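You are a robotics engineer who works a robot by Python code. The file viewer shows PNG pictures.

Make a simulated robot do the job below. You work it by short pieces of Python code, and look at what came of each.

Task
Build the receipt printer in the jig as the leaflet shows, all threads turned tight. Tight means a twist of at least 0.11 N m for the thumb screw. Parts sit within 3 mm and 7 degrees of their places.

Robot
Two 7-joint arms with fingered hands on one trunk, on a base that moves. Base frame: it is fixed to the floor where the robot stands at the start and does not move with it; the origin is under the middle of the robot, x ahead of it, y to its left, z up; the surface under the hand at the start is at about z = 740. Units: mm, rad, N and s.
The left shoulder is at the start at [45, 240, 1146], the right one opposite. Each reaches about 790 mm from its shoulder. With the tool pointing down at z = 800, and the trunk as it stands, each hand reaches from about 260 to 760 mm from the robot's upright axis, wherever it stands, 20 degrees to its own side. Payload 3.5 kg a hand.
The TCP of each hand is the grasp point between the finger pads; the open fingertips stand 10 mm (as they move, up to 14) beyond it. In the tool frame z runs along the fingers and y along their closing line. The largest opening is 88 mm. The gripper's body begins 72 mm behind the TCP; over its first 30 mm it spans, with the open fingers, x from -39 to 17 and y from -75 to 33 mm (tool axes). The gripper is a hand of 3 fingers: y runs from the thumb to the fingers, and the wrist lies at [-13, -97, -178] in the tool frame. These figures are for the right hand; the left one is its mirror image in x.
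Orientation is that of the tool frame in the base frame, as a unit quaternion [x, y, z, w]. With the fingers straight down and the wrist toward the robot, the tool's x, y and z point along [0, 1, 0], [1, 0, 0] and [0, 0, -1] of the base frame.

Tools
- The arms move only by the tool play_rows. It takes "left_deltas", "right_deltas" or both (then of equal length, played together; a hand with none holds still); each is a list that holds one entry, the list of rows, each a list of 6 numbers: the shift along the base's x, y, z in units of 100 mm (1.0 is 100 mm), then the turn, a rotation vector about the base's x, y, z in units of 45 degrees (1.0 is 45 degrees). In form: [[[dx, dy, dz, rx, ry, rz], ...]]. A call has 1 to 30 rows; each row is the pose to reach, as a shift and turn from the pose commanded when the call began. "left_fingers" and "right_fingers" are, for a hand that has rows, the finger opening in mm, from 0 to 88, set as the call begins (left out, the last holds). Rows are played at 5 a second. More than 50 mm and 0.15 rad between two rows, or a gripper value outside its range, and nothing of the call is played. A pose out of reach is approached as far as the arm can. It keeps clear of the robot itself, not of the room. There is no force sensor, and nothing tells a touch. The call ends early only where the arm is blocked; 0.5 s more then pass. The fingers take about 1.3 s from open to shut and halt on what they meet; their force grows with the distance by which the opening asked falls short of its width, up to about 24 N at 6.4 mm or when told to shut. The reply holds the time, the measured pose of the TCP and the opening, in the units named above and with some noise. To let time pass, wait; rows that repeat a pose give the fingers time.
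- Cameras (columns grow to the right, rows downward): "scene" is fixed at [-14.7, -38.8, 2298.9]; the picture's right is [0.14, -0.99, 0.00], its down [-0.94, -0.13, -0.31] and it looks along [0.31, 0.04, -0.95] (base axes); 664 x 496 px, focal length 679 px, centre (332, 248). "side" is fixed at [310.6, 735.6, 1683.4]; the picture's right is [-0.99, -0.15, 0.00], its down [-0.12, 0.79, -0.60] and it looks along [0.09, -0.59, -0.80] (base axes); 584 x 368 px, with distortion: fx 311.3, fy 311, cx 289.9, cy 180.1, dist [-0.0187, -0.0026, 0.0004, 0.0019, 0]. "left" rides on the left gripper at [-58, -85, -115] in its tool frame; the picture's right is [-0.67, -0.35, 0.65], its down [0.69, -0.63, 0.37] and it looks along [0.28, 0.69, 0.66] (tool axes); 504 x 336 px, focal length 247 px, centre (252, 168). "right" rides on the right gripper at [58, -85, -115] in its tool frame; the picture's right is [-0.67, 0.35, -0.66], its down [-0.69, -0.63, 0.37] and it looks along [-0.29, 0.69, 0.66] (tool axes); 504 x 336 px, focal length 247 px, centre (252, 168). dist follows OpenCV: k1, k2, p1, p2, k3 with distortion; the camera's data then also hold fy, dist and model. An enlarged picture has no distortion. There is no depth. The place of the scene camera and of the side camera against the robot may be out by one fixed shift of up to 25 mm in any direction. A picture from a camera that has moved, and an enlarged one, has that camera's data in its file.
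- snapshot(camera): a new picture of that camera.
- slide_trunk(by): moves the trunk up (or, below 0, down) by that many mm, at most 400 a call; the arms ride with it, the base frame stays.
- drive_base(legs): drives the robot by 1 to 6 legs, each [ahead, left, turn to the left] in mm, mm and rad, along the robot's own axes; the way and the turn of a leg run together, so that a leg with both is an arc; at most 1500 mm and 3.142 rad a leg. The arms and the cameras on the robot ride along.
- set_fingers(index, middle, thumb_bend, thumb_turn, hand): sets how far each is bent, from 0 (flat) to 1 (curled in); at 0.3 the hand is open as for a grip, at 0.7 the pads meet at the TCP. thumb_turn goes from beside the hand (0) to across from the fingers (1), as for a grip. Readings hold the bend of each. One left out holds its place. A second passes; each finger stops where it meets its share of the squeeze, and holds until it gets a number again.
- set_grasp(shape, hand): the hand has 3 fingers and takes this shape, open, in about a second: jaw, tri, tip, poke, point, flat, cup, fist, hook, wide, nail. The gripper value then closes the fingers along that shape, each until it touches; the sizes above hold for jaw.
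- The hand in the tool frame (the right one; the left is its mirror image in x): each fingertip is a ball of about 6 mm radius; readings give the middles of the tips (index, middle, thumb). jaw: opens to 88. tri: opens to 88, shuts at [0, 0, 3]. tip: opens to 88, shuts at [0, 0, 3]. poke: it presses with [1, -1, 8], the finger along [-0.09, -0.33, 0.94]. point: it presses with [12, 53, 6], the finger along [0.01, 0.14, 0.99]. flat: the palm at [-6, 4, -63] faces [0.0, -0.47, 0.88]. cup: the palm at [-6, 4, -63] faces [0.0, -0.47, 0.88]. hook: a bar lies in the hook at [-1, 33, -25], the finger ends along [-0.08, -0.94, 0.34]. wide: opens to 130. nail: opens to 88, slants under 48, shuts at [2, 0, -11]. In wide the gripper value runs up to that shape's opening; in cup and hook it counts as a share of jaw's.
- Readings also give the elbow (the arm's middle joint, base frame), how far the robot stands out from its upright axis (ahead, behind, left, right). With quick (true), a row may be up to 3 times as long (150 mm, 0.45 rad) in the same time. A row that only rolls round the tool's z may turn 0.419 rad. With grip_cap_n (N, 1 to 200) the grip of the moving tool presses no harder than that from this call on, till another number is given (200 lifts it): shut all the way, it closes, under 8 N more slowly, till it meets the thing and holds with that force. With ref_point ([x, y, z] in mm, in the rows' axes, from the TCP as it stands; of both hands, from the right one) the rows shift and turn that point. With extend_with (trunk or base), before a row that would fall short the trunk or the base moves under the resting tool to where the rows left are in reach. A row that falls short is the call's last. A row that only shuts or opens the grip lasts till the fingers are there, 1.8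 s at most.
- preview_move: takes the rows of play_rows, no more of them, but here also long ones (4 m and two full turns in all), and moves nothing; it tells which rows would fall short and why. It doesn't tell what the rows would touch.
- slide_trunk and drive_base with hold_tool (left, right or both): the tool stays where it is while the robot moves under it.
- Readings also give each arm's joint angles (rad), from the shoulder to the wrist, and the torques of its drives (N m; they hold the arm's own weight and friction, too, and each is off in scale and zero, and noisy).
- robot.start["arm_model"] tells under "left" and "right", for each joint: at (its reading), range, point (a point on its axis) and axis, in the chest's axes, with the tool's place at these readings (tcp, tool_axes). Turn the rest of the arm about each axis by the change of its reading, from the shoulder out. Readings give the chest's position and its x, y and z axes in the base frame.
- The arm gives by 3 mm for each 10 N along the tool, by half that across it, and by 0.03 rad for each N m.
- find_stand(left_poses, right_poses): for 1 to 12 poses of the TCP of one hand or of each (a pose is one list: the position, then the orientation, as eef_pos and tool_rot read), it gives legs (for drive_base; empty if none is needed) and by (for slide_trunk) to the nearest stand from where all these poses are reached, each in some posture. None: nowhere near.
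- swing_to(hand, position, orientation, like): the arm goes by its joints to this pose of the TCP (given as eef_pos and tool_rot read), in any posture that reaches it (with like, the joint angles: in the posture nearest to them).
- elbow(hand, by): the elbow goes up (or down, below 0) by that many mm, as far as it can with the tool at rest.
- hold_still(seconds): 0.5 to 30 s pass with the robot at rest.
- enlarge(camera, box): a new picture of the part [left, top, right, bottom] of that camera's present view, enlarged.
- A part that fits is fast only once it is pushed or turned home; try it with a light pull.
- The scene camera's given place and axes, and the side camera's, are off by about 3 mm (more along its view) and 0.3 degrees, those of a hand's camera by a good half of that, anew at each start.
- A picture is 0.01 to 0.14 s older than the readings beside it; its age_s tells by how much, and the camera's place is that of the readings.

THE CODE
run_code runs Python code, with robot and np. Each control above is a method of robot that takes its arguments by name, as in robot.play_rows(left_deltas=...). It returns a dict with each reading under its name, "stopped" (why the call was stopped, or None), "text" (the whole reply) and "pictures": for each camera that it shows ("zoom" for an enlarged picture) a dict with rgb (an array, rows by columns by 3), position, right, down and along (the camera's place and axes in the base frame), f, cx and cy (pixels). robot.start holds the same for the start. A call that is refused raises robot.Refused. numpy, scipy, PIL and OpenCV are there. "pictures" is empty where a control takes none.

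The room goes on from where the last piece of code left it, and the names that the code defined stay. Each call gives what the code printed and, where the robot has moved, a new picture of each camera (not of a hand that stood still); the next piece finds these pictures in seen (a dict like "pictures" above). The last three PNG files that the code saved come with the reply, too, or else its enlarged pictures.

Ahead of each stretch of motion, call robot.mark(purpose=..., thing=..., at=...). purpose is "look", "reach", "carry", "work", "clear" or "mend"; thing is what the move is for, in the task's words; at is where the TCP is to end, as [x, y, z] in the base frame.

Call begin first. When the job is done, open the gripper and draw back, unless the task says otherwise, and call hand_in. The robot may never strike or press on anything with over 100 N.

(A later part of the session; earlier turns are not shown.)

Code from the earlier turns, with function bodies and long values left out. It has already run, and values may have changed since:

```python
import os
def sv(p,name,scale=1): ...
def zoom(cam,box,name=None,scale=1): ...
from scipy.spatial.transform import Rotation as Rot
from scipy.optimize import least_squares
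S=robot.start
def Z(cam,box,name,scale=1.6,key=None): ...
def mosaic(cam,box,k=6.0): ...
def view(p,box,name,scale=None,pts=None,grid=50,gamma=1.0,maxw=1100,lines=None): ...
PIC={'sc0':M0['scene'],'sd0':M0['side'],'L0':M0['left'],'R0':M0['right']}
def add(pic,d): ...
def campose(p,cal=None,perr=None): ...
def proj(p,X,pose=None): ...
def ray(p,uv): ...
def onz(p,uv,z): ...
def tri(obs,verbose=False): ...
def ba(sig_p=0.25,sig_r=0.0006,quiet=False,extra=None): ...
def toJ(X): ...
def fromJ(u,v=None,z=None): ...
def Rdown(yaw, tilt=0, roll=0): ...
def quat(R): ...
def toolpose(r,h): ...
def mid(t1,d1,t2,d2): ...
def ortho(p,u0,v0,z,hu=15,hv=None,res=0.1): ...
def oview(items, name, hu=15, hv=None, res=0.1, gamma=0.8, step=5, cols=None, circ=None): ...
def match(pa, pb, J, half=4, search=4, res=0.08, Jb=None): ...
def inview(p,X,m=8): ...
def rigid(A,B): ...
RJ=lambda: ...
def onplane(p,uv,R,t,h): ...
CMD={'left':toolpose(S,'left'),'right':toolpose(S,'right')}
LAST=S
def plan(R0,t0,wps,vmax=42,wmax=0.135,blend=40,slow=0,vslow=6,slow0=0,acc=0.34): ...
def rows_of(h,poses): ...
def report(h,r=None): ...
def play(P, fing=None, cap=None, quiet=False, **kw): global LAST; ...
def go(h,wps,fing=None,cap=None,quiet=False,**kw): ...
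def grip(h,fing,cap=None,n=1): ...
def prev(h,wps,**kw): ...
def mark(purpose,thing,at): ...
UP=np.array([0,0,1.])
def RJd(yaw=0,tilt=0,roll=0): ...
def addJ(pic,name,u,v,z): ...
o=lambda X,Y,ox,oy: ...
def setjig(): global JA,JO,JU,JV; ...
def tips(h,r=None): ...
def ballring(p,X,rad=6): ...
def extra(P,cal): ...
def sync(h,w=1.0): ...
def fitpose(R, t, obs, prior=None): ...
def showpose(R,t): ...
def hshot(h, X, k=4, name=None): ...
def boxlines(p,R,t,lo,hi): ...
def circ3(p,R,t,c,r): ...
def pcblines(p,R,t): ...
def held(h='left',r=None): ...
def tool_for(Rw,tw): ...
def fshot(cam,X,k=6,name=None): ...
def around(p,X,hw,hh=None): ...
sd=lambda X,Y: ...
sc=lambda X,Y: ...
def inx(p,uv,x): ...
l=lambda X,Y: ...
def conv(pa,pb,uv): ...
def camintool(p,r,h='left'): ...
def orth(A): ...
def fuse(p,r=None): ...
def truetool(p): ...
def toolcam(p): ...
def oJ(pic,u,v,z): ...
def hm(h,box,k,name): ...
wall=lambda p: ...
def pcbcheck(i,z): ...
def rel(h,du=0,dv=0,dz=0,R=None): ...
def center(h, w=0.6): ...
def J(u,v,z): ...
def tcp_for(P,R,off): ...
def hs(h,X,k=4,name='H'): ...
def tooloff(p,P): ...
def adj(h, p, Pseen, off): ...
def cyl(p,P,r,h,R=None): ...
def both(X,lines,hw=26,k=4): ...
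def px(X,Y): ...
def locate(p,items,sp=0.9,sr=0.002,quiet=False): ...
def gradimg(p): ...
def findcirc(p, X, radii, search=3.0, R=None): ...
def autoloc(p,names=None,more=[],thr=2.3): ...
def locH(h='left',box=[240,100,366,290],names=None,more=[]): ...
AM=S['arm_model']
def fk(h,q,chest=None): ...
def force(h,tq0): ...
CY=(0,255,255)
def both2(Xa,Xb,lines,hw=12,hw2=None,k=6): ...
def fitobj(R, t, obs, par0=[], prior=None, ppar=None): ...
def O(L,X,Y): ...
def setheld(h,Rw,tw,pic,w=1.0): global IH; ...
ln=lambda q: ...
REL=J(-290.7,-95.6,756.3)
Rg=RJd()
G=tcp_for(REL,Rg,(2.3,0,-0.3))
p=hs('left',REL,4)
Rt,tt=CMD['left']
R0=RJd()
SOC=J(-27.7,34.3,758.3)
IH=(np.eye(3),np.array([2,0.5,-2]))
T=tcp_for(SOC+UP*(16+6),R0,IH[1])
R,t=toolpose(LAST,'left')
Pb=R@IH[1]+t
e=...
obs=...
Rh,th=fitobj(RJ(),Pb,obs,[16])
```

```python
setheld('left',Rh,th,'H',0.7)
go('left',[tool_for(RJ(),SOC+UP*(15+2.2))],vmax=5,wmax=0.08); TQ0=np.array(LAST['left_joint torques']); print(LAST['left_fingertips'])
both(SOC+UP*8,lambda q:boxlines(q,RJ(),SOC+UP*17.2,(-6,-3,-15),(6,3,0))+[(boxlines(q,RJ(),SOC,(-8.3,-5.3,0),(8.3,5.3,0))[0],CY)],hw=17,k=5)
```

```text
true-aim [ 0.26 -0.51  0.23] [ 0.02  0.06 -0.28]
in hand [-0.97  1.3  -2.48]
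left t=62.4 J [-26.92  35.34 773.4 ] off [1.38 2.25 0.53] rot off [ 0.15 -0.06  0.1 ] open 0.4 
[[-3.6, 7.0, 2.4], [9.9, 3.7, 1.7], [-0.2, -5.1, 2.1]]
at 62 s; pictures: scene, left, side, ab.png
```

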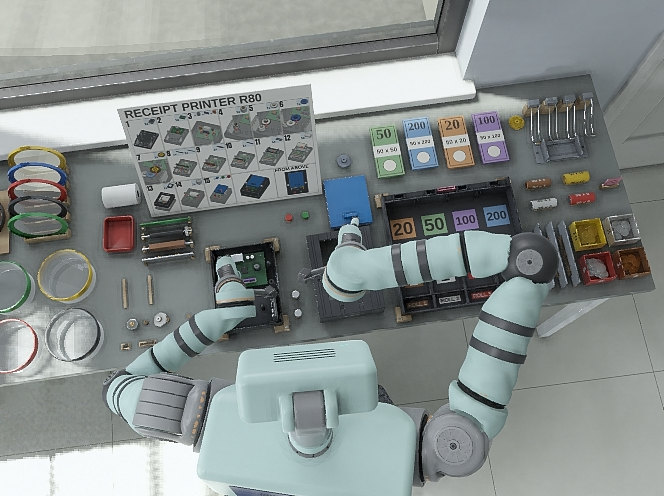

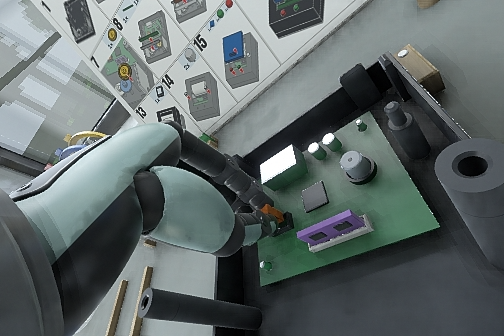

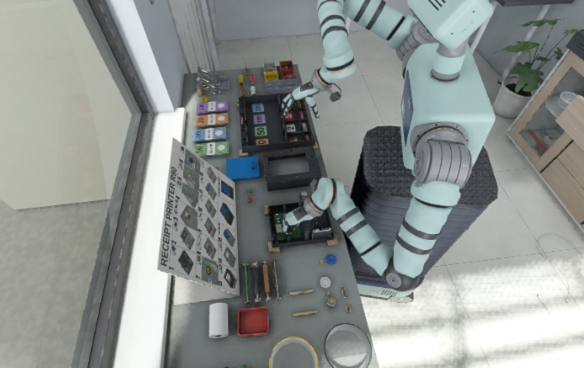

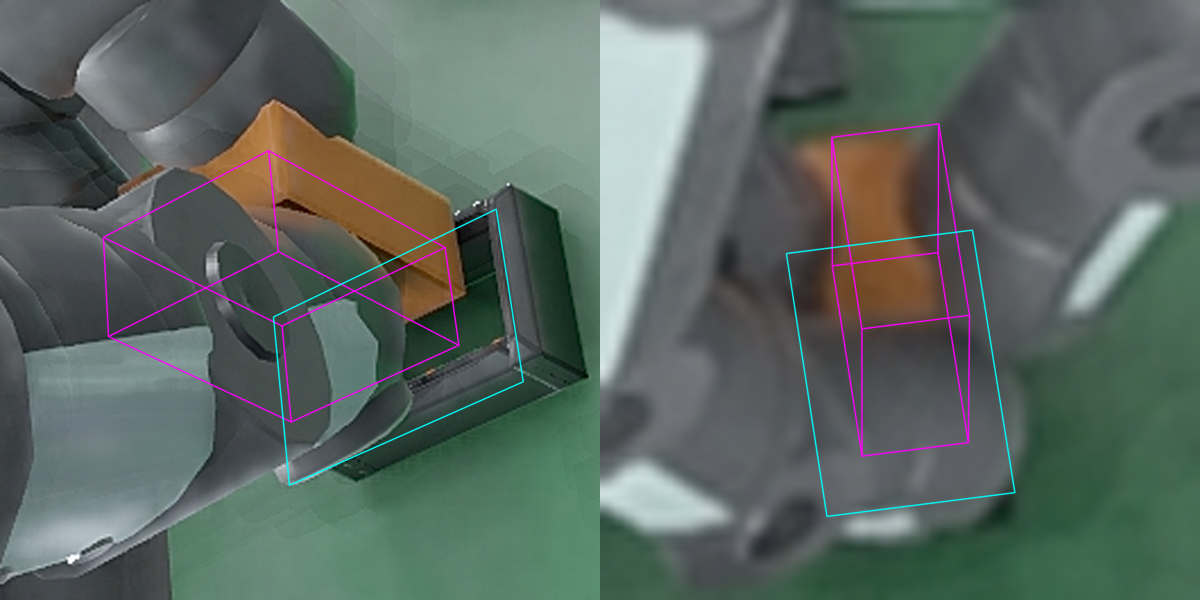

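```python
locate('H',[(J(-27.7+8.3,34.3+5.3,758.3),px(510,184)[1]),(J(-27.7+8.3,34.3-5.3,758.3),px(537,356)[1])])
obs=[O((6,3,0),272,100),O((6,-3,0),283,199),O((6,3,-15),451,197),O((6,-3,-15),464,293),O(((6,3,0),(-6,3,0)),119,188),O(((6,-3,-15),(-6,-3,-15)),406,321),
 O((6,3,0),795,139),O((-6,3,0),828,330),O((-6,-3,0),936,318)]
Rh,th=fitobj(RJ(),SOC+UP*17.2,obs); bot=th-Rh[:,2]*15; print('bottom',toJ(bot))
d=toJ(SOC)-toJ(bot); print(d)
dv=d[1]+0.6 if abs(d[1])>1.2 else d[1]*0.5
a=rel('left',d[0]*0.8,dv,0); b=rel('left',d[0]*0.8,dv,d[2]+0.7)
play({'left':[a,((a[0]+b[0])/2,a[1]),b]}); print(force('left',TQ0))
both(SOC+UP*8,lambda q:boxlines(q,RJ(),SOC+UP*15.7,(-6,-3,-15),(6,3,0))+[(boxlines(q,RJ(),SOC,(-8.3,-5.3,0),(8.3,5.3,0))[0],CY)],hw=17,k=5)
```

```text
perr [-1.01 -0.97 -0.  ] [0.02 0.04 0.04] res [-0.  0.  0. -0.]
res/sigma [ 0.7 -0.4  0.  -0.6  0.2  0.   0.5 -0.1 -1.7  0.   2.1  0.7  1.4  1.2  1.3  0.8] par []
J [-27.94  35.88 775.72] rot [-0.19 -0.77 -0.  ]
bottom [-27.73  35.83 760.72]
[ 0.03 -1.53 -2.42]
left t=63.2 J [-26.84  34.59 772.3 ] off [1.44 2.42 1.15] rot off [0.15 0.1  0.11] open 0.0 
[ 0.12 -0.63  4.12]
at 63 s; pictures: scene, side, ab.png
```

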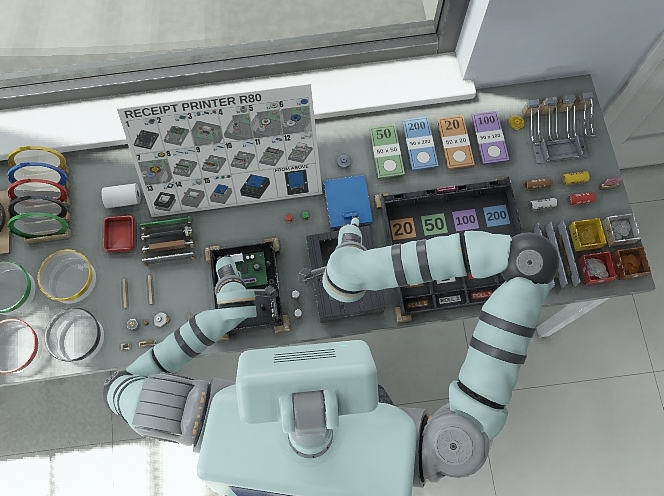

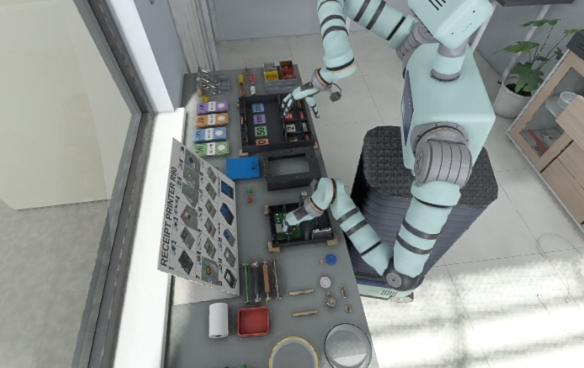

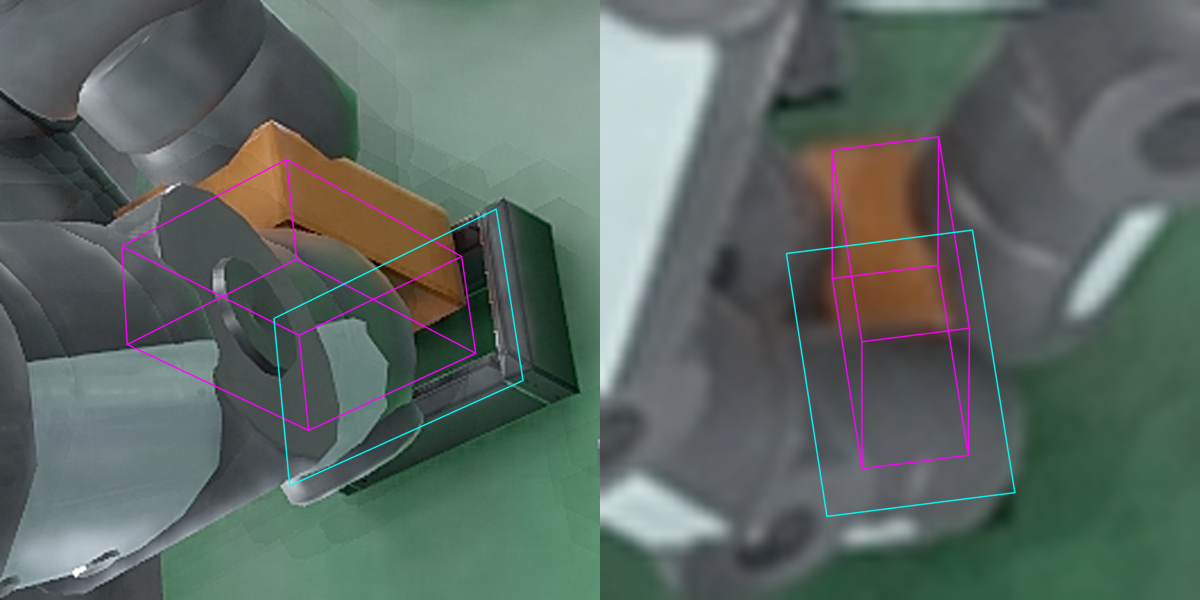

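```python
a=rel('left',0,-0.3,1.3); b=rel('left',0.2,-1.4,1.3); c=rel('left',0.2,-1.4,0.6)
play({'left':[a,b,c]}); print(force('left',TQ0))
both(SOC+UP*8,lambda q:boxlines(q,RJ(),SOC+UP*16.7,(-6,-3,-15),(6,3,0))+[(boxlines(q,RJ(),SOC,(-8.3,-5.3,0),(8.3,5.3,0))[0],CY)],hw=17,k=5)
oview([(k,u,v,z) for z in (753.8,755.2) for k,u,v in (('scC',-50,82),('sdC',-50,82),('scC',50,2),('sdC',50,2))],'c',hu=5,res=0.05,step=2,cols=4)
```

```text
left t=63.9 J [-27.5   31.65 772.1 ] off [0.58 0.89 0.35] rot off [0.15 0.1  0.11] open 0.0 
[ 0.11  1.3  -0.78]
at 64 s; pictures: scene, side, ab.png, c.png
```

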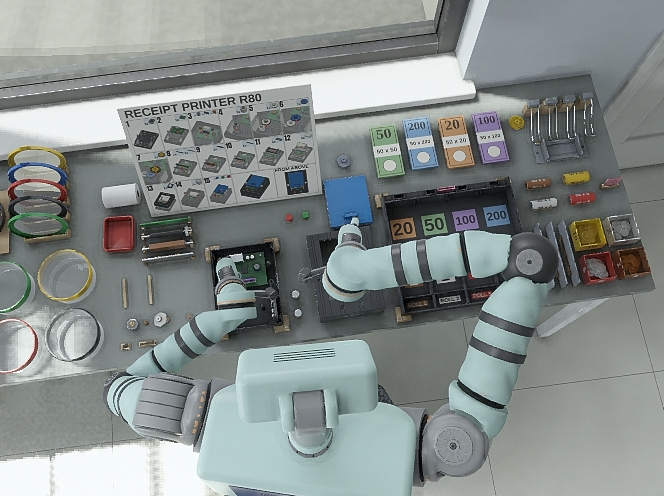

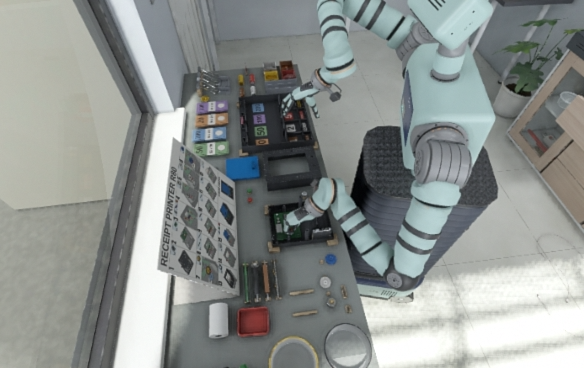

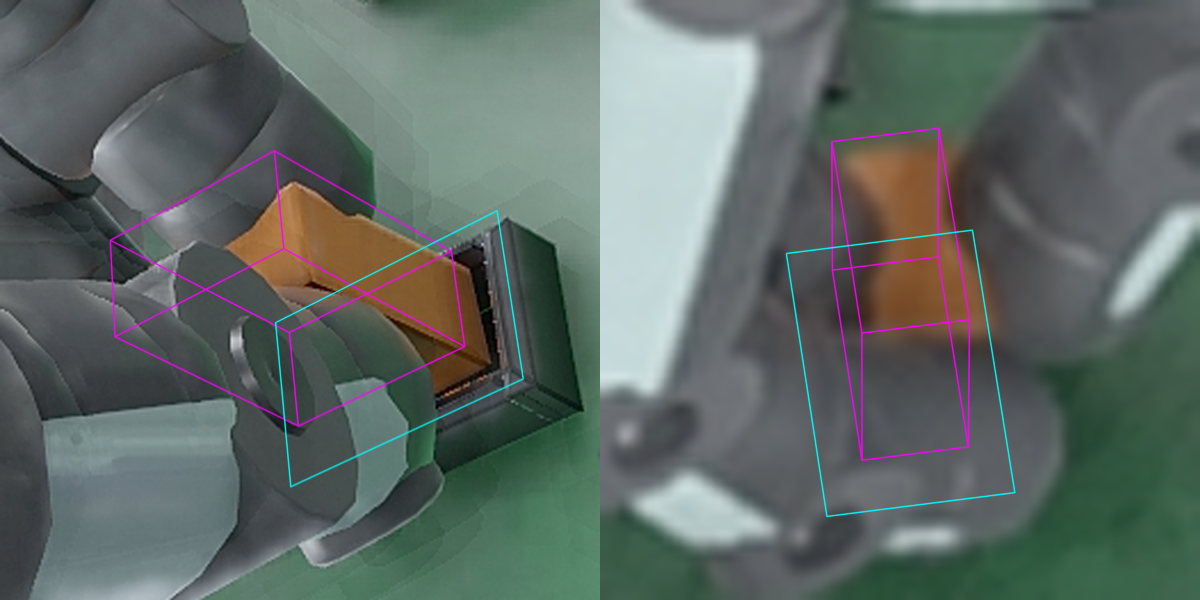

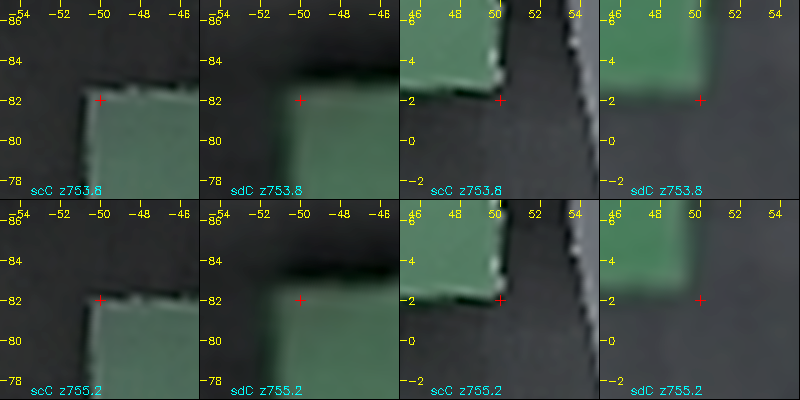

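```python
mark('work','orange part',rel('left',0,0.4,-5)[0])
go('left',[rel('left',0,0.4,-6.5)],vmax=2,cap=20); print(force('left',TQ0),LAST['left_fingertips'])
ln=lambda q:boxlines(q,RJ(),J(-27.7,34.3,768.8),(-6,-3,-15),(6,3,0))[1:2]+[(boxlines(q,RJ(),SOC,(-8.3,-5.3,0),(8.3,5.3,0))[0],CY)]
both(SOC+UP*8,ln,hw=17,k=5)
```

```text
left t=65.3 J [-26.73  31.43 767.8 ] off [1.34 0.26 2.55] rot off [0.23 0.18 0.11] open 0.0 
[0.42 0.11 7.26] [[-5.0, 6.5, 2.6], [9.9, 3.4, 1.8], [1.0, -3.6, 1.6]]
at 65 s; pictures: scene, left, side, ab.png
```

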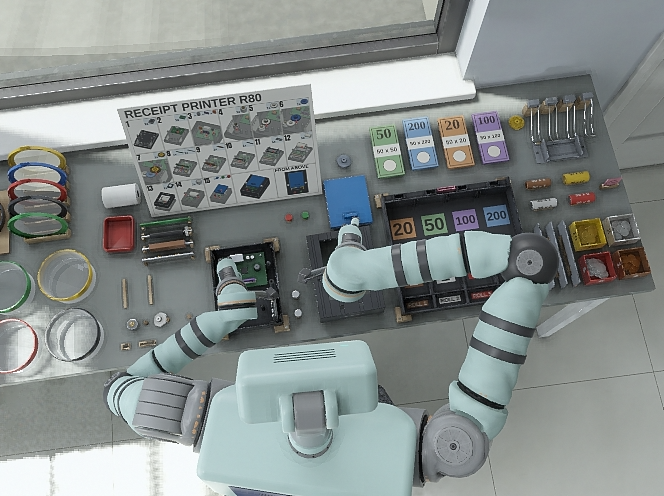

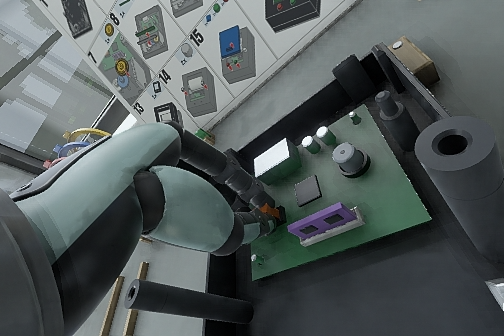

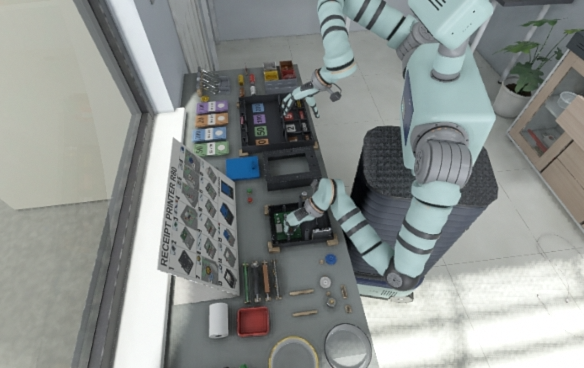

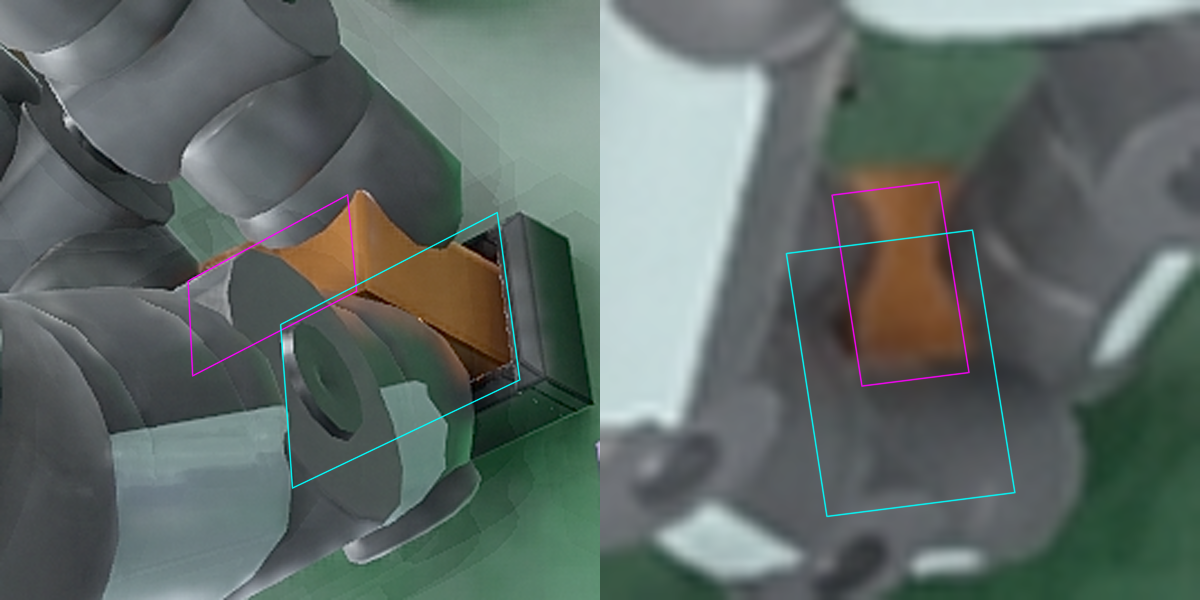

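```python
go('left',[rel('left',0,0,-4.5)],vmax=2.5); print(force('left',TQ0),LAST['left_fingertips'])
both(SOC+UP*8,ln,hw=17,k=5); os.replace('ab.png','press.png')
go('left',[rel('left',0,0,9.3)],vmax=4); print(force('left',TQ0),LAST['left_fingertips'])
both(SOC+UP*8,ln,hw=17,k=5)
```

```text
left t=66.5 J [-27.21  32.3  767.3 ] off [0.87 1.13 6.55] rot off [0.48 0.1  0.2 ] open 0.1 
[-3.51 -1.15 17.27] [[-5.4, 7.1, 3.3], [10.4, 2.6, 0.9], [-0.3, -5.4, 2.1]]
left t=67.8 J [-27.1   31.95 769.5 ] off [ 0.98  0.79 -0.55] rot off [-0.02 -0.06 -0.  ] open 0.0 
[ 0.88  0.6  -1.05] [[-5.4, 7.1, 3.3], [10.3, 2.6, 1.8], [-0.3, -5.4, 2.1]]
at 68 s; pictures: scene, side, press.png, ab.png
```

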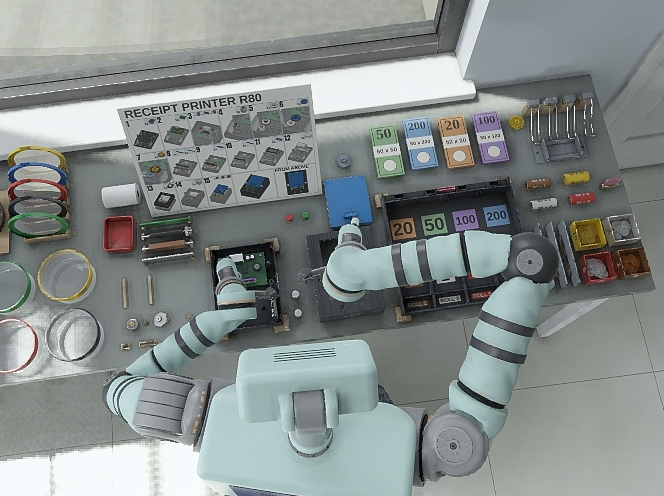

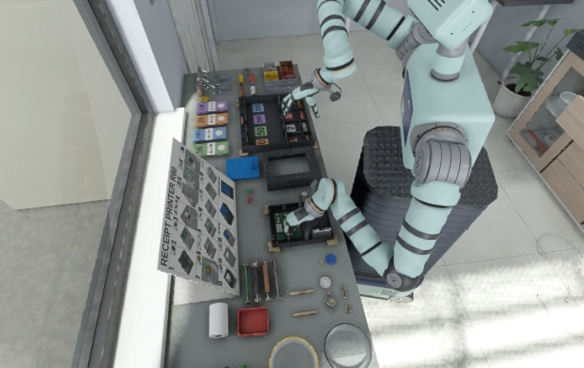

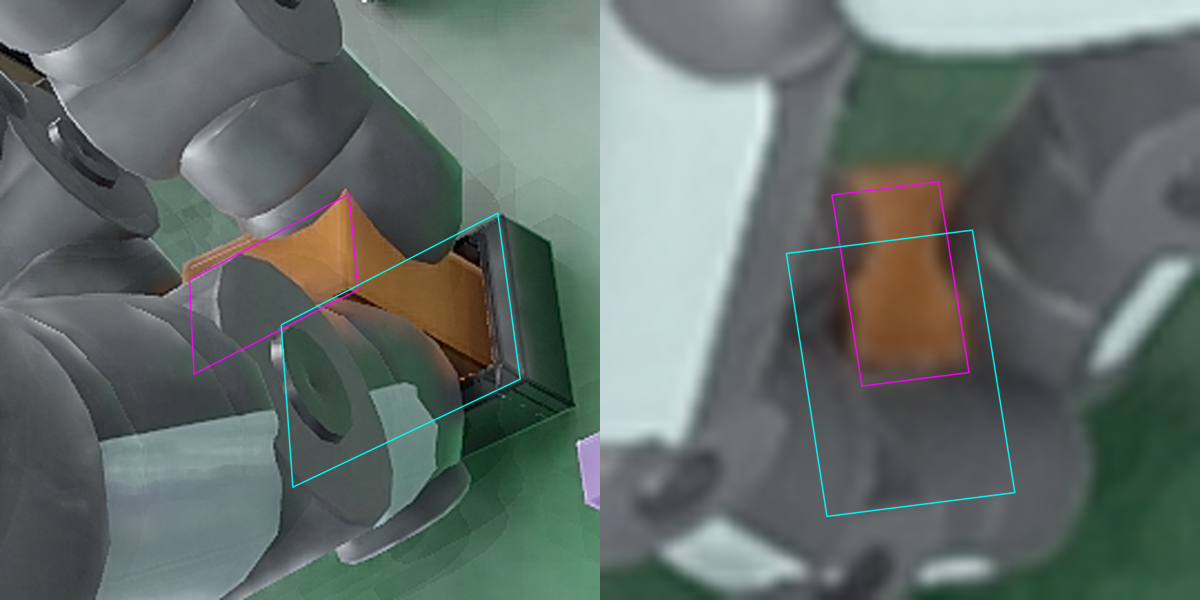

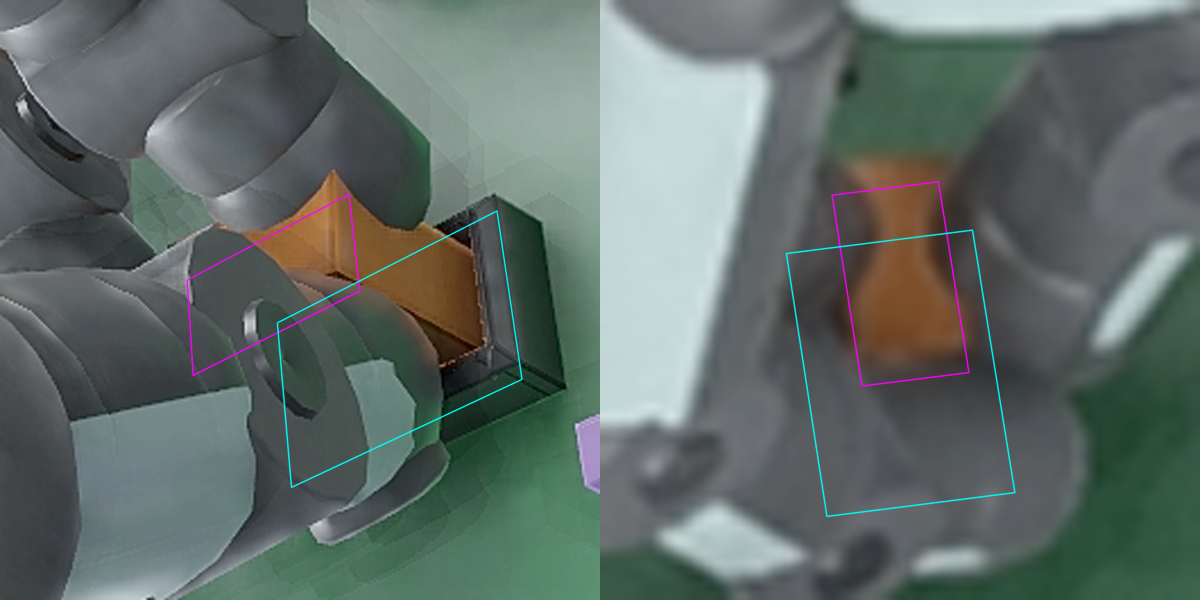

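```python
oview([('sc0',-269,-49.9,759,[13,5.5]),('sd0',-269,-49.9,759,[13,5.5]),('sc0',-269,-49.9,740.3,[13]),('sd0',-269,-49.9,740.3,[13]),
 ('sc0',-36,-55,752,[13.5,16]),('sd1',-36,-55,752,[13.5,16]),('LA',-36,-55,752,[13.5,16]),('LA',-36,-55,745,[13.5,16])],'a',hu=20,res=0.135,step=5,cols=4,gamma=0.65)
```

```text
at 68 s; pictures: a.png
```

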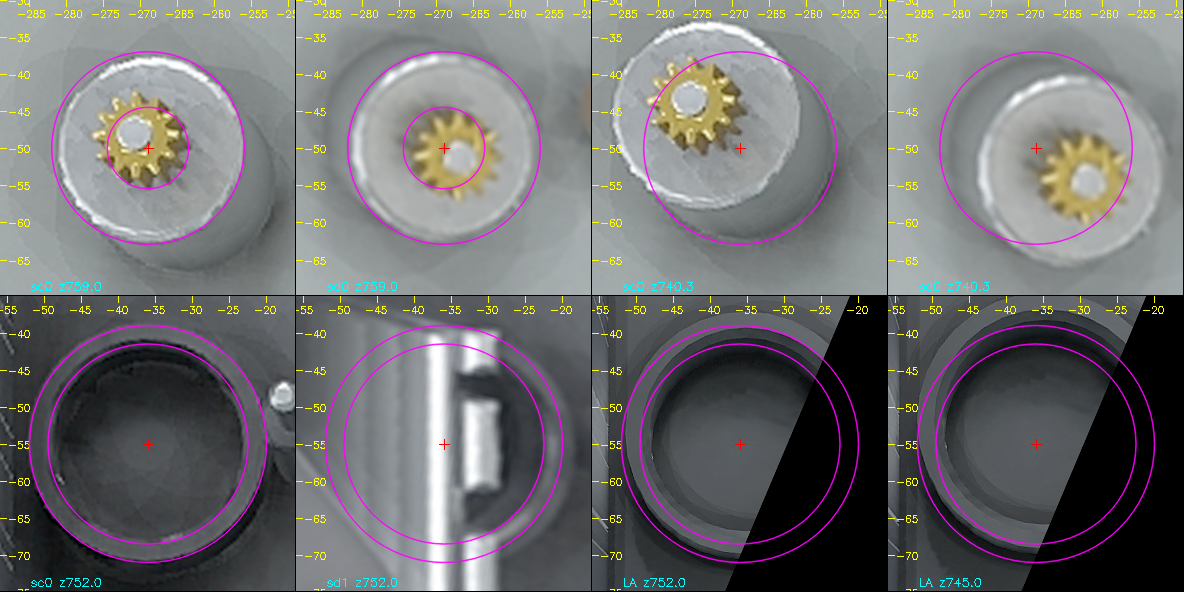

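```python
t,R=rel('left',0,0,-2); play({'left':[(t,R)]},quiet=True)
mark('clear','orange part',t+UP*40)
play({'left':[(t,R),(t,R)]},{'left':18},cap=12,quiet=True)
CMD['left']=(CMD['left'][0],CMD['left'][1]+JU*0.8+JV*0.8)
MOT=J(-269,-49.9,758.3); Rg=RJd(yaw=-10); G=tcp_for(MOT,Rg,(2,0,-1))
mark('reach','motor',G)
ps=plan(*CMD['left'],[(t+UP*52,R),(J(-130,26,822),RJd(yaw=5)),(G+UP*55,Rg),(G+UP*12,Rg)],blend=28,vmax=40,slow0=10)
play({'left':ps[:4]},quiet=True); play({'left':ps[4:]},{'left':37})
p=hs('left',MOT,3)
oview([('H',*toJ(MOT),[12.5])],'a',hu=18,res=0.08,step=2); print(toJ(truetool(p)[1]),LAST['left_fingertips'])
fshot('scene',J(0,10,760),name='scD'); fshot('side',J(0,0,760),name='sdD')
oview([(k,0,35,770) for k in('scD','sdD')],'e',hu=52,hv=35,res=0.19,step=10,gamma=0.7)
```

```text
left t=73.7 J [-268.78  -49.58  766.4 ] off [-1.75  0.67 -2.9 ] rot off [-0.1  -0.06  0.37] open 36.3 
[-269.13  -49.95  766.93] [[-4.8, 23.5, 3.3], [10.4, 23.3, 3.9], [0.0, -24.6, 1.5]]
at 74 s; pictures: scene, left, side, a.png, e.png
```

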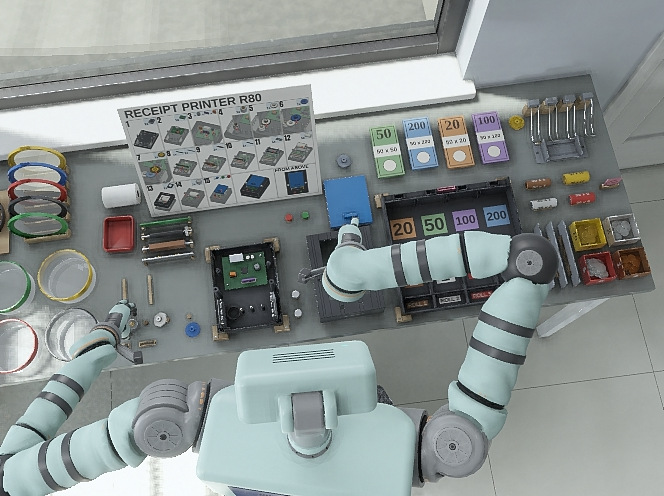

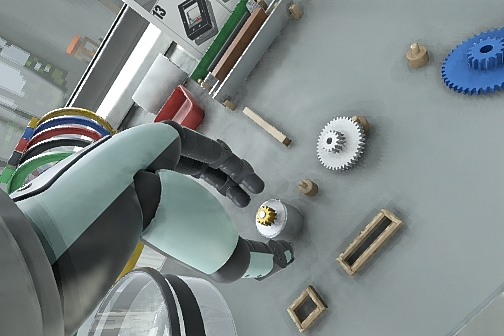

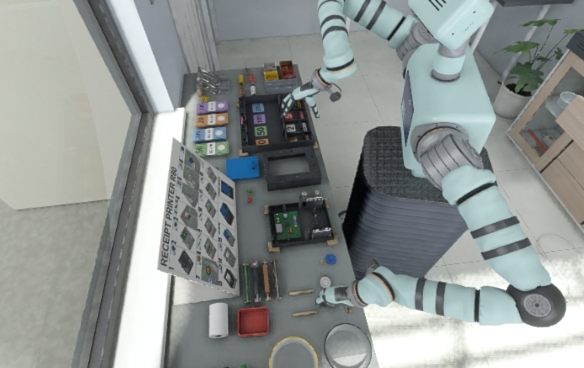

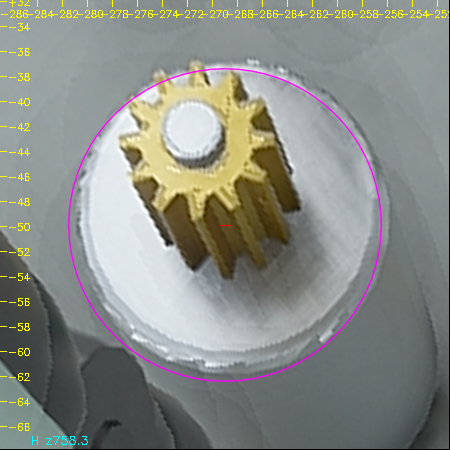

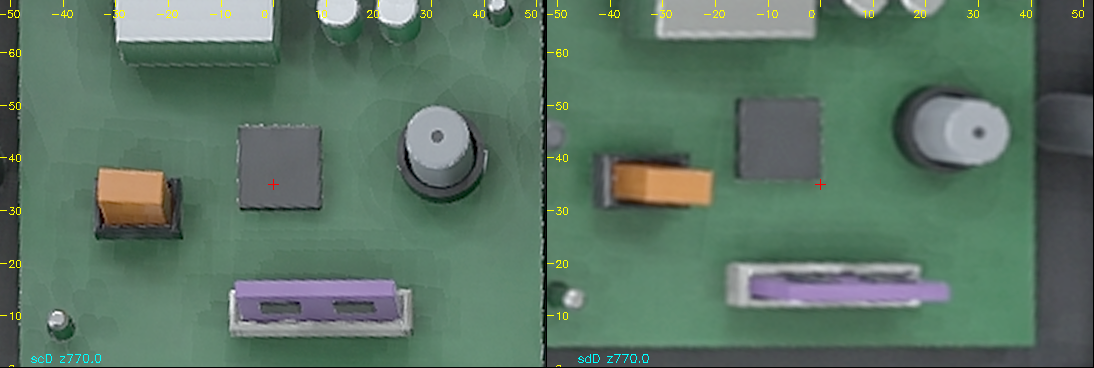

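```python
hm('left',[295,100,385,185],5,'Lwg'); PIC['Lwg']['perr']=np.r_[-(JU*0.5+JV*0.5),0,0,0]
go('left',[adj('left','H',J(-268.5,-49.4,758.3),(2,0,-1))],vmax=6)
grip('left',0,cap=12); print(LAST['left_fingertips'])
center('left',0.5)
Rt,tt=CMD['left']
MR=J(-36,-55,753); IH=(np.eye(3),np.array([2,0.5,-1.5]))
T=tcp_for(MR+UP*(18+7),Rt,IH[1])
mark('carry','motor',T-UP*13)
go('left',[(tt+UP*78,Rt),(T+UP*60,Rt),(T,Rt)],blend=22,vmax=38,slow0=6,slow=30,vslow=14)
print(LAST['left_fingertips'])
R,t=toolpose(LAST,'left'); Pb=R@IH[1]+t
ringl=lambda q:[(c,CY) for c in (circ3(q,RJ(),MR,(0,0,0),16),circ3(q,RJ(),MR,(0,0,0),13))]
both(MR+UP*15,lambda q:cyl(q,Pb,12.5,18)+ringl(q),hw=32,k=3)
```

```text
shift [ 2.6   0.21 -9.63]
left t=75.0 J [-263.33  -48.81  757.2 ] off [ 1.1   1.23 -2.47] rot off [-0.1  -0.06  0.37] open 36.3 
left t=76.3 J [-263.46  -48.87  757.3 ] off [ 0.97  1.16 -2.37] rot off [-0.1  -0.06  0.37] open 20.2 
[[-4.7, 14.5, 2.7], [8.7, 14.4, 3.9], [0.5, -18.6, 1.8]]
left t=79.3 J [-171.78  -51.48  836.5 ] off [-137.66    4.35   60.  ] rot off [ 0.21 -0.01  0.02] open 17.2 
[[-5.2, 12.5, 2.4], [10.5, 13.3, 3.3], [-0.4, -17.2, 2.8]]
at 79 s; pictures: scene, left, side, ab.png
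```

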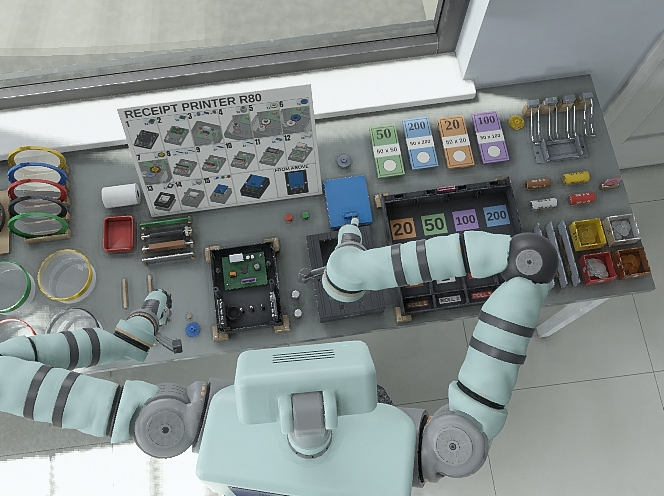

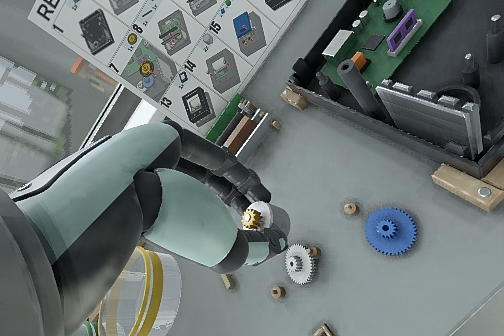

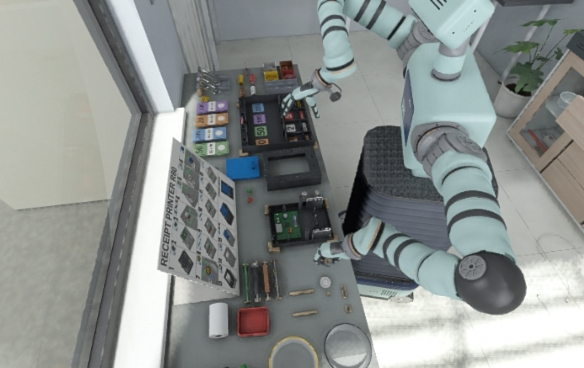

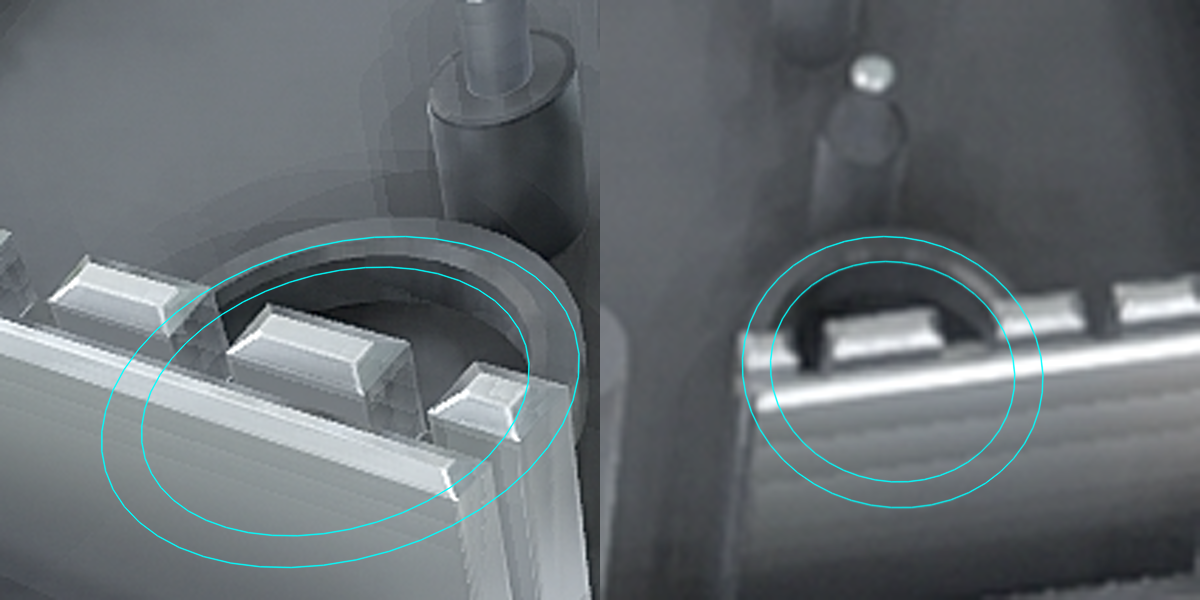

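```python
print(LAST['text'])
```

```text
clock: 79.3
left_eef_pos: [272.7, 368.3, 836.5]
left_tool_rot: [0.664, 0.748, 0.001, 0.001]
left_opening: 17.2
left_shape: jaw
left_bend: [0.64, 0.62, 0.61, 1.0]
left_fingertips: [[-5.2, 12.5, 2.4], [10.5, 13.3, 3.3], [-0.4, -17.2, 2.8]]
left_joint angles: [-1.103, 1.84, 0.33, 2.512, 0.258, -0.92, 2.08]
left_joint torques: [2.22, 3.15, 1.41, 2.38, -0.23, -0.16, 0.17]
left_elbow: [54.1, 532.8, 1222.0]
left hand out of reach, approached as far as the arm can: row 7 (row 7: joint 1, 4 at its end (1 is at the shoulder); short by 25.0 mm and 0.0 rad)
right_eef_pos: [404.4, -8.7, 1032.1]
right_tool_rot: [0.707, 0.707, -0.001, -0.001]
right_opening: 87.7
right_shape: jaw
right_bend: [0.3, 0.3, 0.3, 0.97]
right_fingertips: [[4.7, 48.7, 1.7], [-8.6, 49.9, 2.7], [-0.2, -50.2, 1.6]]
right_joint angles: [2.011, 0.757, -1.484, 2.208, -2.477, 1.803, -1.777]
right_joint torques: [10.23, 2.38, 6.64, -1.5, -0.5, -0.26, -0.07]
right_elbow: [347.0, -299.0, 1281.4]
left joints allow a turn about the tool's z of: [0.349, 0.0]
trunk travel left (down, up): [-225.0, 230.0]
robot x, y, heading: [0.9, -0.0, -0.004]
stands out: [468.0, 230.0, 606.0, 362.0]
chest position: [12.6, 1.3, 1149.8]
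chest axes: [[0.9902, -0.0002, -0.1394], [0.0, 1.0, -0.0015], [0.1394, 0.0015, 0.9902]]
at 79 s; pictures: none, as the robot has not moved
```

```python
PIC['sdR']=mosaic('side',[320,110,510,320],k=3); PIC['scR']=mosaic('scene',[330,280,660,470],k=3)
view(PIC['sdR'],[0,0,570,630],'a',scale=1.3,grid=50,gamma=0.6)
view(PIC['scR'],[0,0,990,570],'b',scale=1,grid=50,gamma=0.7)
for uv in ((10,389),(240,350),(380,328),(653,291),(591,74)): 
    p=dict(S['pictures']['scene']); p['cam']='scene'; print(toJ(onz(p,uv,740)))
print(toJ(np.array([0.9,0,0])))
```

```text
[-554.94 -153.88  740.  ]
[ -31.62 -141.02  740.  ]
[ 295.73 -137.    740.  ]
[ 949.96 -142.89  740.  ]
[959.33 451.82 740.  ]
[ 103.49 -417.2     0.  ]
at 79 s; pictures: a.png, b.png
```

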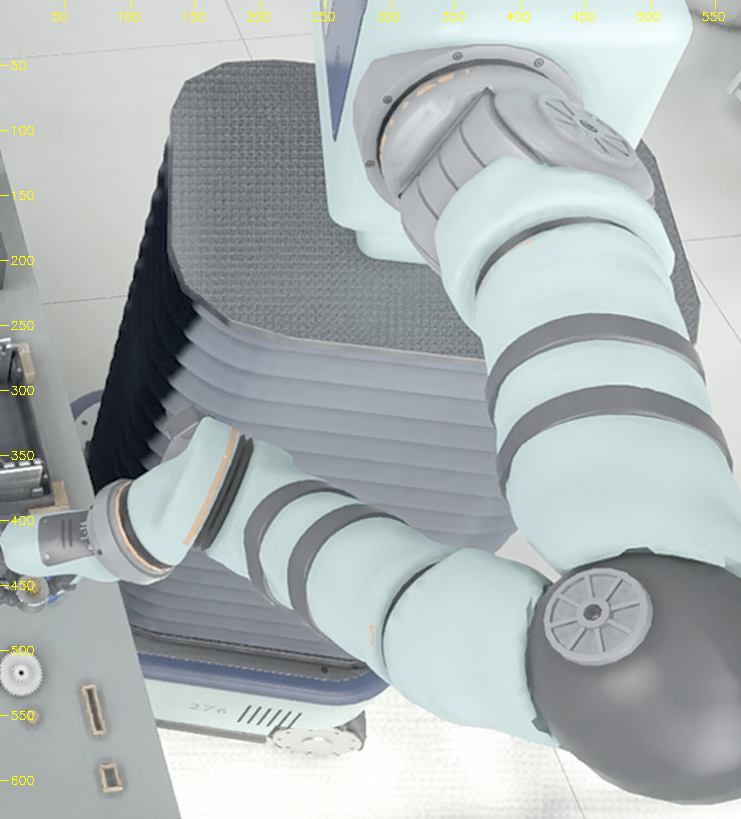

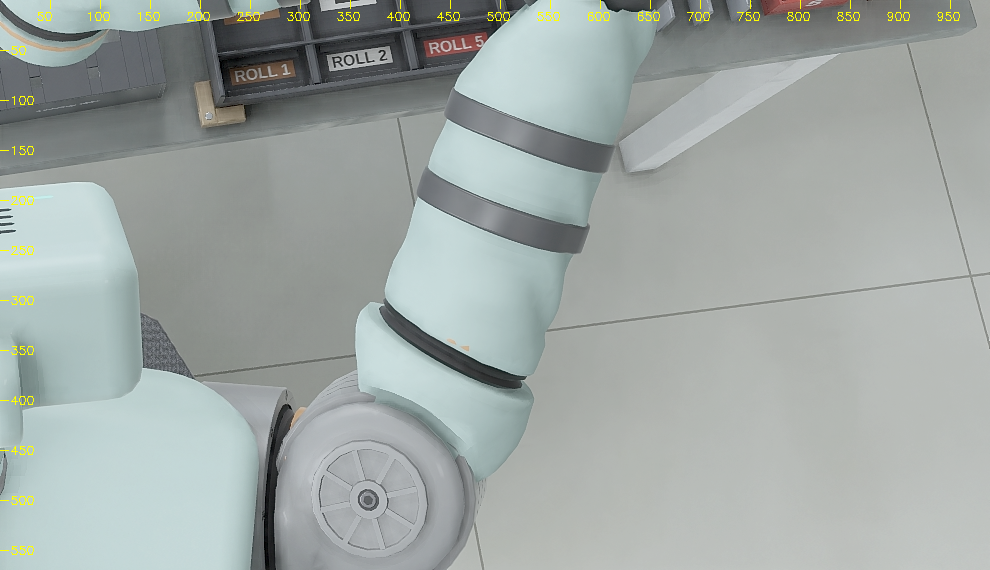

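```python
s=lambda X,Y:(X/1.3,Y/1.3)
X=tri({'sdR':s(182,82),'scR':(157,322)},True)
for z in (X[2],):
    for q in ((170,115),(170,255),(190,295),(230,322),(480,357),(697,310),(245,60)): P=onz('sdR',s(*q),z); print(P,toJ(P))
def ik(h,R,t,chest,q0,n=1):
    lo,hi=np.array(AM[h]['range']).T; best=None
    rng=np.random.default_rng(0)
    for k in range(n):
        qq=np.clip(np.array(q0)+(rng.normal(size=7)*0.6 if k else 0),lo+.06,hi-.06)
        def f(q):
            R2,t2,_,_=fk(h,q,chest); return np.r_[t2-t,Rot.from_matrix(R2@R.T).as_rotvec()*300,(q-qq)*0.3]
        r=least_squares(f,qq,bounds=(lo+.04,hi-.04),max_nfev=60); e=np.linalg.norm(r.fun[:6])
        if best is None or e<best[0]: best=(e,r.x)
        if e<1: break
    return best
C0_=np.array(S['chest axes']).T; c0_=np.array(S['chest position'])
def chest_at(u,v,head,dz):
    Q=Rot.from_euler('z',head).as_matrix(); return Q@C0_,J(u,v,0)+Q@(c0_-[0.9,0,0])+UP*dz
qL=[0.25,0.75,-0.47,2.1,0.68,-1.7,1.5]; qR=[0.25,0.75,0.47,2.1,-0.68,1.7,-1.5]
TG={'ringHi':('left',J(-34,-56,836),-10),'ring':('left',J(-34,-56,765),-10),'g2':('left',J(10,-55,836),0),'wg':('left',J(-209,-44,752),0),'bar':('left',J(-175,190,760),0),'slot':('left',J(0,-80,830),0),'roll':('left',J(-275,255,765),0),
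    'yg':('right',J(729,337,750),-10),'cr':('right',J(820,245,760),0),'g3':('right',J(33,-55,790),0),'g3b':('right',J(33,-55,790),40),'crp':('right',J(0,45,790),0)}
for st in ((103,-417,0,120),(250,-400,JA,0),(250,-370,JA,-100),(400,-380,JA,-100),(400,-380,JA,-200),(500,-380,JA,-200)):
    ch=chest_at(*st); print(st,{k:round(ik(h,RJd(yaw=y),P,ch,qL if h=='left' else qR,2)[0]) for k,(h,P,y) in TG.items()})
```

```text
[ 172.29 -117.72  889.53] res [ 1.7  0.8  0.5 -1. ]
[185.   -74.13 889.53] [ 227.14 -261.97  889.53]
[183.53  88.61 889.53] [  70.77 -216.86  889.53]
[167.2  127.55 889.53] [  28.78 -221.38  889.53]
[135.83 149.63 889.53] [  -1.34 -245.14  889.53]
[-55.58 154.18 889.53] [ -60.4  -427.27  889.53]
[-233.4    82.01  889.53] [ -42.06 -618.29  889.53]
[ 115.72 -157.56  889.53] [ 287.29 -352.2   889.53]
(103, -417, 0, 120) {'ringHi': 0, 'ring': 0, 'g2': 0, 'wg': 0, 'bar': 0, 'slot': 0, 'roll': 0, 'yg': 229, 'cr': 219, 'g3': 0, 'g3b': 14, 'crp': 10}
(250, -400, np.float64(0.28982218811177485), 0) {'ringHi': 0, 'ring': 0, 'g2': 9, 'wg': 0, 'bar': 0, 'slot': 23, 'roll': 18, 'yg': 68, 'cr': 73, 'g3': 0, 'g3b': 0, 'crp': 9}
(250, -370, np.float64(0.28982218811177485), -100) {'ringHi': 36, 'ring': 31, 'g2': 73, 'wg': 0, 'bar': 0, 'slot': 91, 'roll': 0, 'yg': 31, 'cr': 57, 'g3': 0, 'g3b': 0, 'crp': 0}
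(400, -380, np.float64(0.28982218811177485), -100) {'ringHi': 0, 'ring': 0, 'g2': 0, 'wg': 0, 'bar': 0, 'slot': 0, 'roll': 59, 'yg': 0, 'cr': 0, 'g3': 74, 'g3b': 26, 'crp': 104}
(400, -380, np.float64(0.28982218811177485), -200) {'ringHi': 0, 'ring': 0, 'g2': 0, 'wg': 0, 'bar': 0, 'slot': 0, 'roll': 50, 'yg': 0, 'cr': 0, 'g3': 50, 'g3b': 2, 'crp': 86}
(500, -380, np.float64(0.28982218811177485), -200) {'ringHi': 0, 'ring': 0, 'g2': 0, 'wg': 0, 'bar': 12, 'slot': 0, 'roll': 112, 'yg': 0, 'cr': 0, 'g3': 133, 'g3b': 88, 'crp': 170}
at 79 s; pictures: none, as the robot has not moved
```

```python
def play(P,fing=None,cap=None,quiet=False,**kw):
    global LAST
    N=max(len(v) for v in P.values()); P={h:v+[v[-1]]*(N-len(v)) for h,v in P.items()}
    nch=int(np.ceil(N/30)); st=int(np.ceil(N/nch))
    for i in range(0,N,st):
        a=dict(kw)
        for h in P:
            a[h+'_deltas']=[rows_of(h,P[h][i:i+st])]
            if i==0 and fing and fing.get(h) is not None: a[h+'_fingers']=float(fing[h])
        if cap is not None and i==0: a['grip_cap_n']=cap
        r=robot.play_rows(**a); LAST=r
        for h in P: t,R=P[h][i:i+st][-1]; CMD[h]=(R,t)
        odd=[l for l in r['text'].split('\n') if any(w in l for w in('out of reach','short','blocked','backed'))]
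        if r['stopped'] or odd:
            print('STOPPED',r['stopped'],odd)
            for h in P: report(h); CMD[h]=toolpose(r,h)
            raise RuntimeError('move ended early')
    if not quiet:
        for h in P: report(h)
    return r
def resync(r):
    global LAST
    LAST=r
    for h in('left','right'): CMD[h]=toolpose(r,h)
    print([l for l in r['text'].split('\n') if not l.startswith(('left_','right_'))],r['stopped']); print(toJ(CMD['left'][1]),toJ(CMD['right'][1]))
mark('carry','motor',T-UP*13)
resync(robot.slide_trunk(by=120,hold_tool='left')); print(LAST['left_joint angles'],LAST['left_elbow'])
Rt=RJd(yaw=-10)
r=prev('left',[(T+UP*60,Rt),(T,Rt),(T-UP*13,Rt)],blend=22,vmax=38)
```

```text
['clock: 80.6', 'left hand out of reach, approached as far as the arm can: row 1', 'trunk travel left (down, up): [-252.0, 203.0]', 'robot x, y, heading: [0.9, -0.0, -0.004]', 'stands out: [468.0, 230.0, 574.0, 362.0]', 'chest position: [7.4, 1.8, 1173.6]', 'chest axes: [[0.9935, -0.0002, -0.1137], [0.0, 1.0, -0.0014], [0.1137, 0.0014, 0.9935]]'] None
[-171.71  -51.61  837.9 ] [ 226.29  -33.39 1058.8 ]
[-1.138, 2.258, 0.152, 2.436, -0.005, -1.019, 2.686] [157.0, 492.9, 1272.8]
9 rows: left hand would fall short: row 3, 4, 5, 6, 7, 8, 9 (row 3: joint 1, 2, 7 at its end (1 is at the shoulder); short by 15.0 mm and 0.0 rad; another posture of the arm reaches the last pose; with extend_with the robot looks for a place from which the rows are in reach)
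left fingertips at the last pose, as now bent (base frame): [[321.0, 232.0, 760.0], [321.0, 246.0, 760.0], [290.0, 233.0, 761.0]]
at 81 s; pictures: scene, right, side
```

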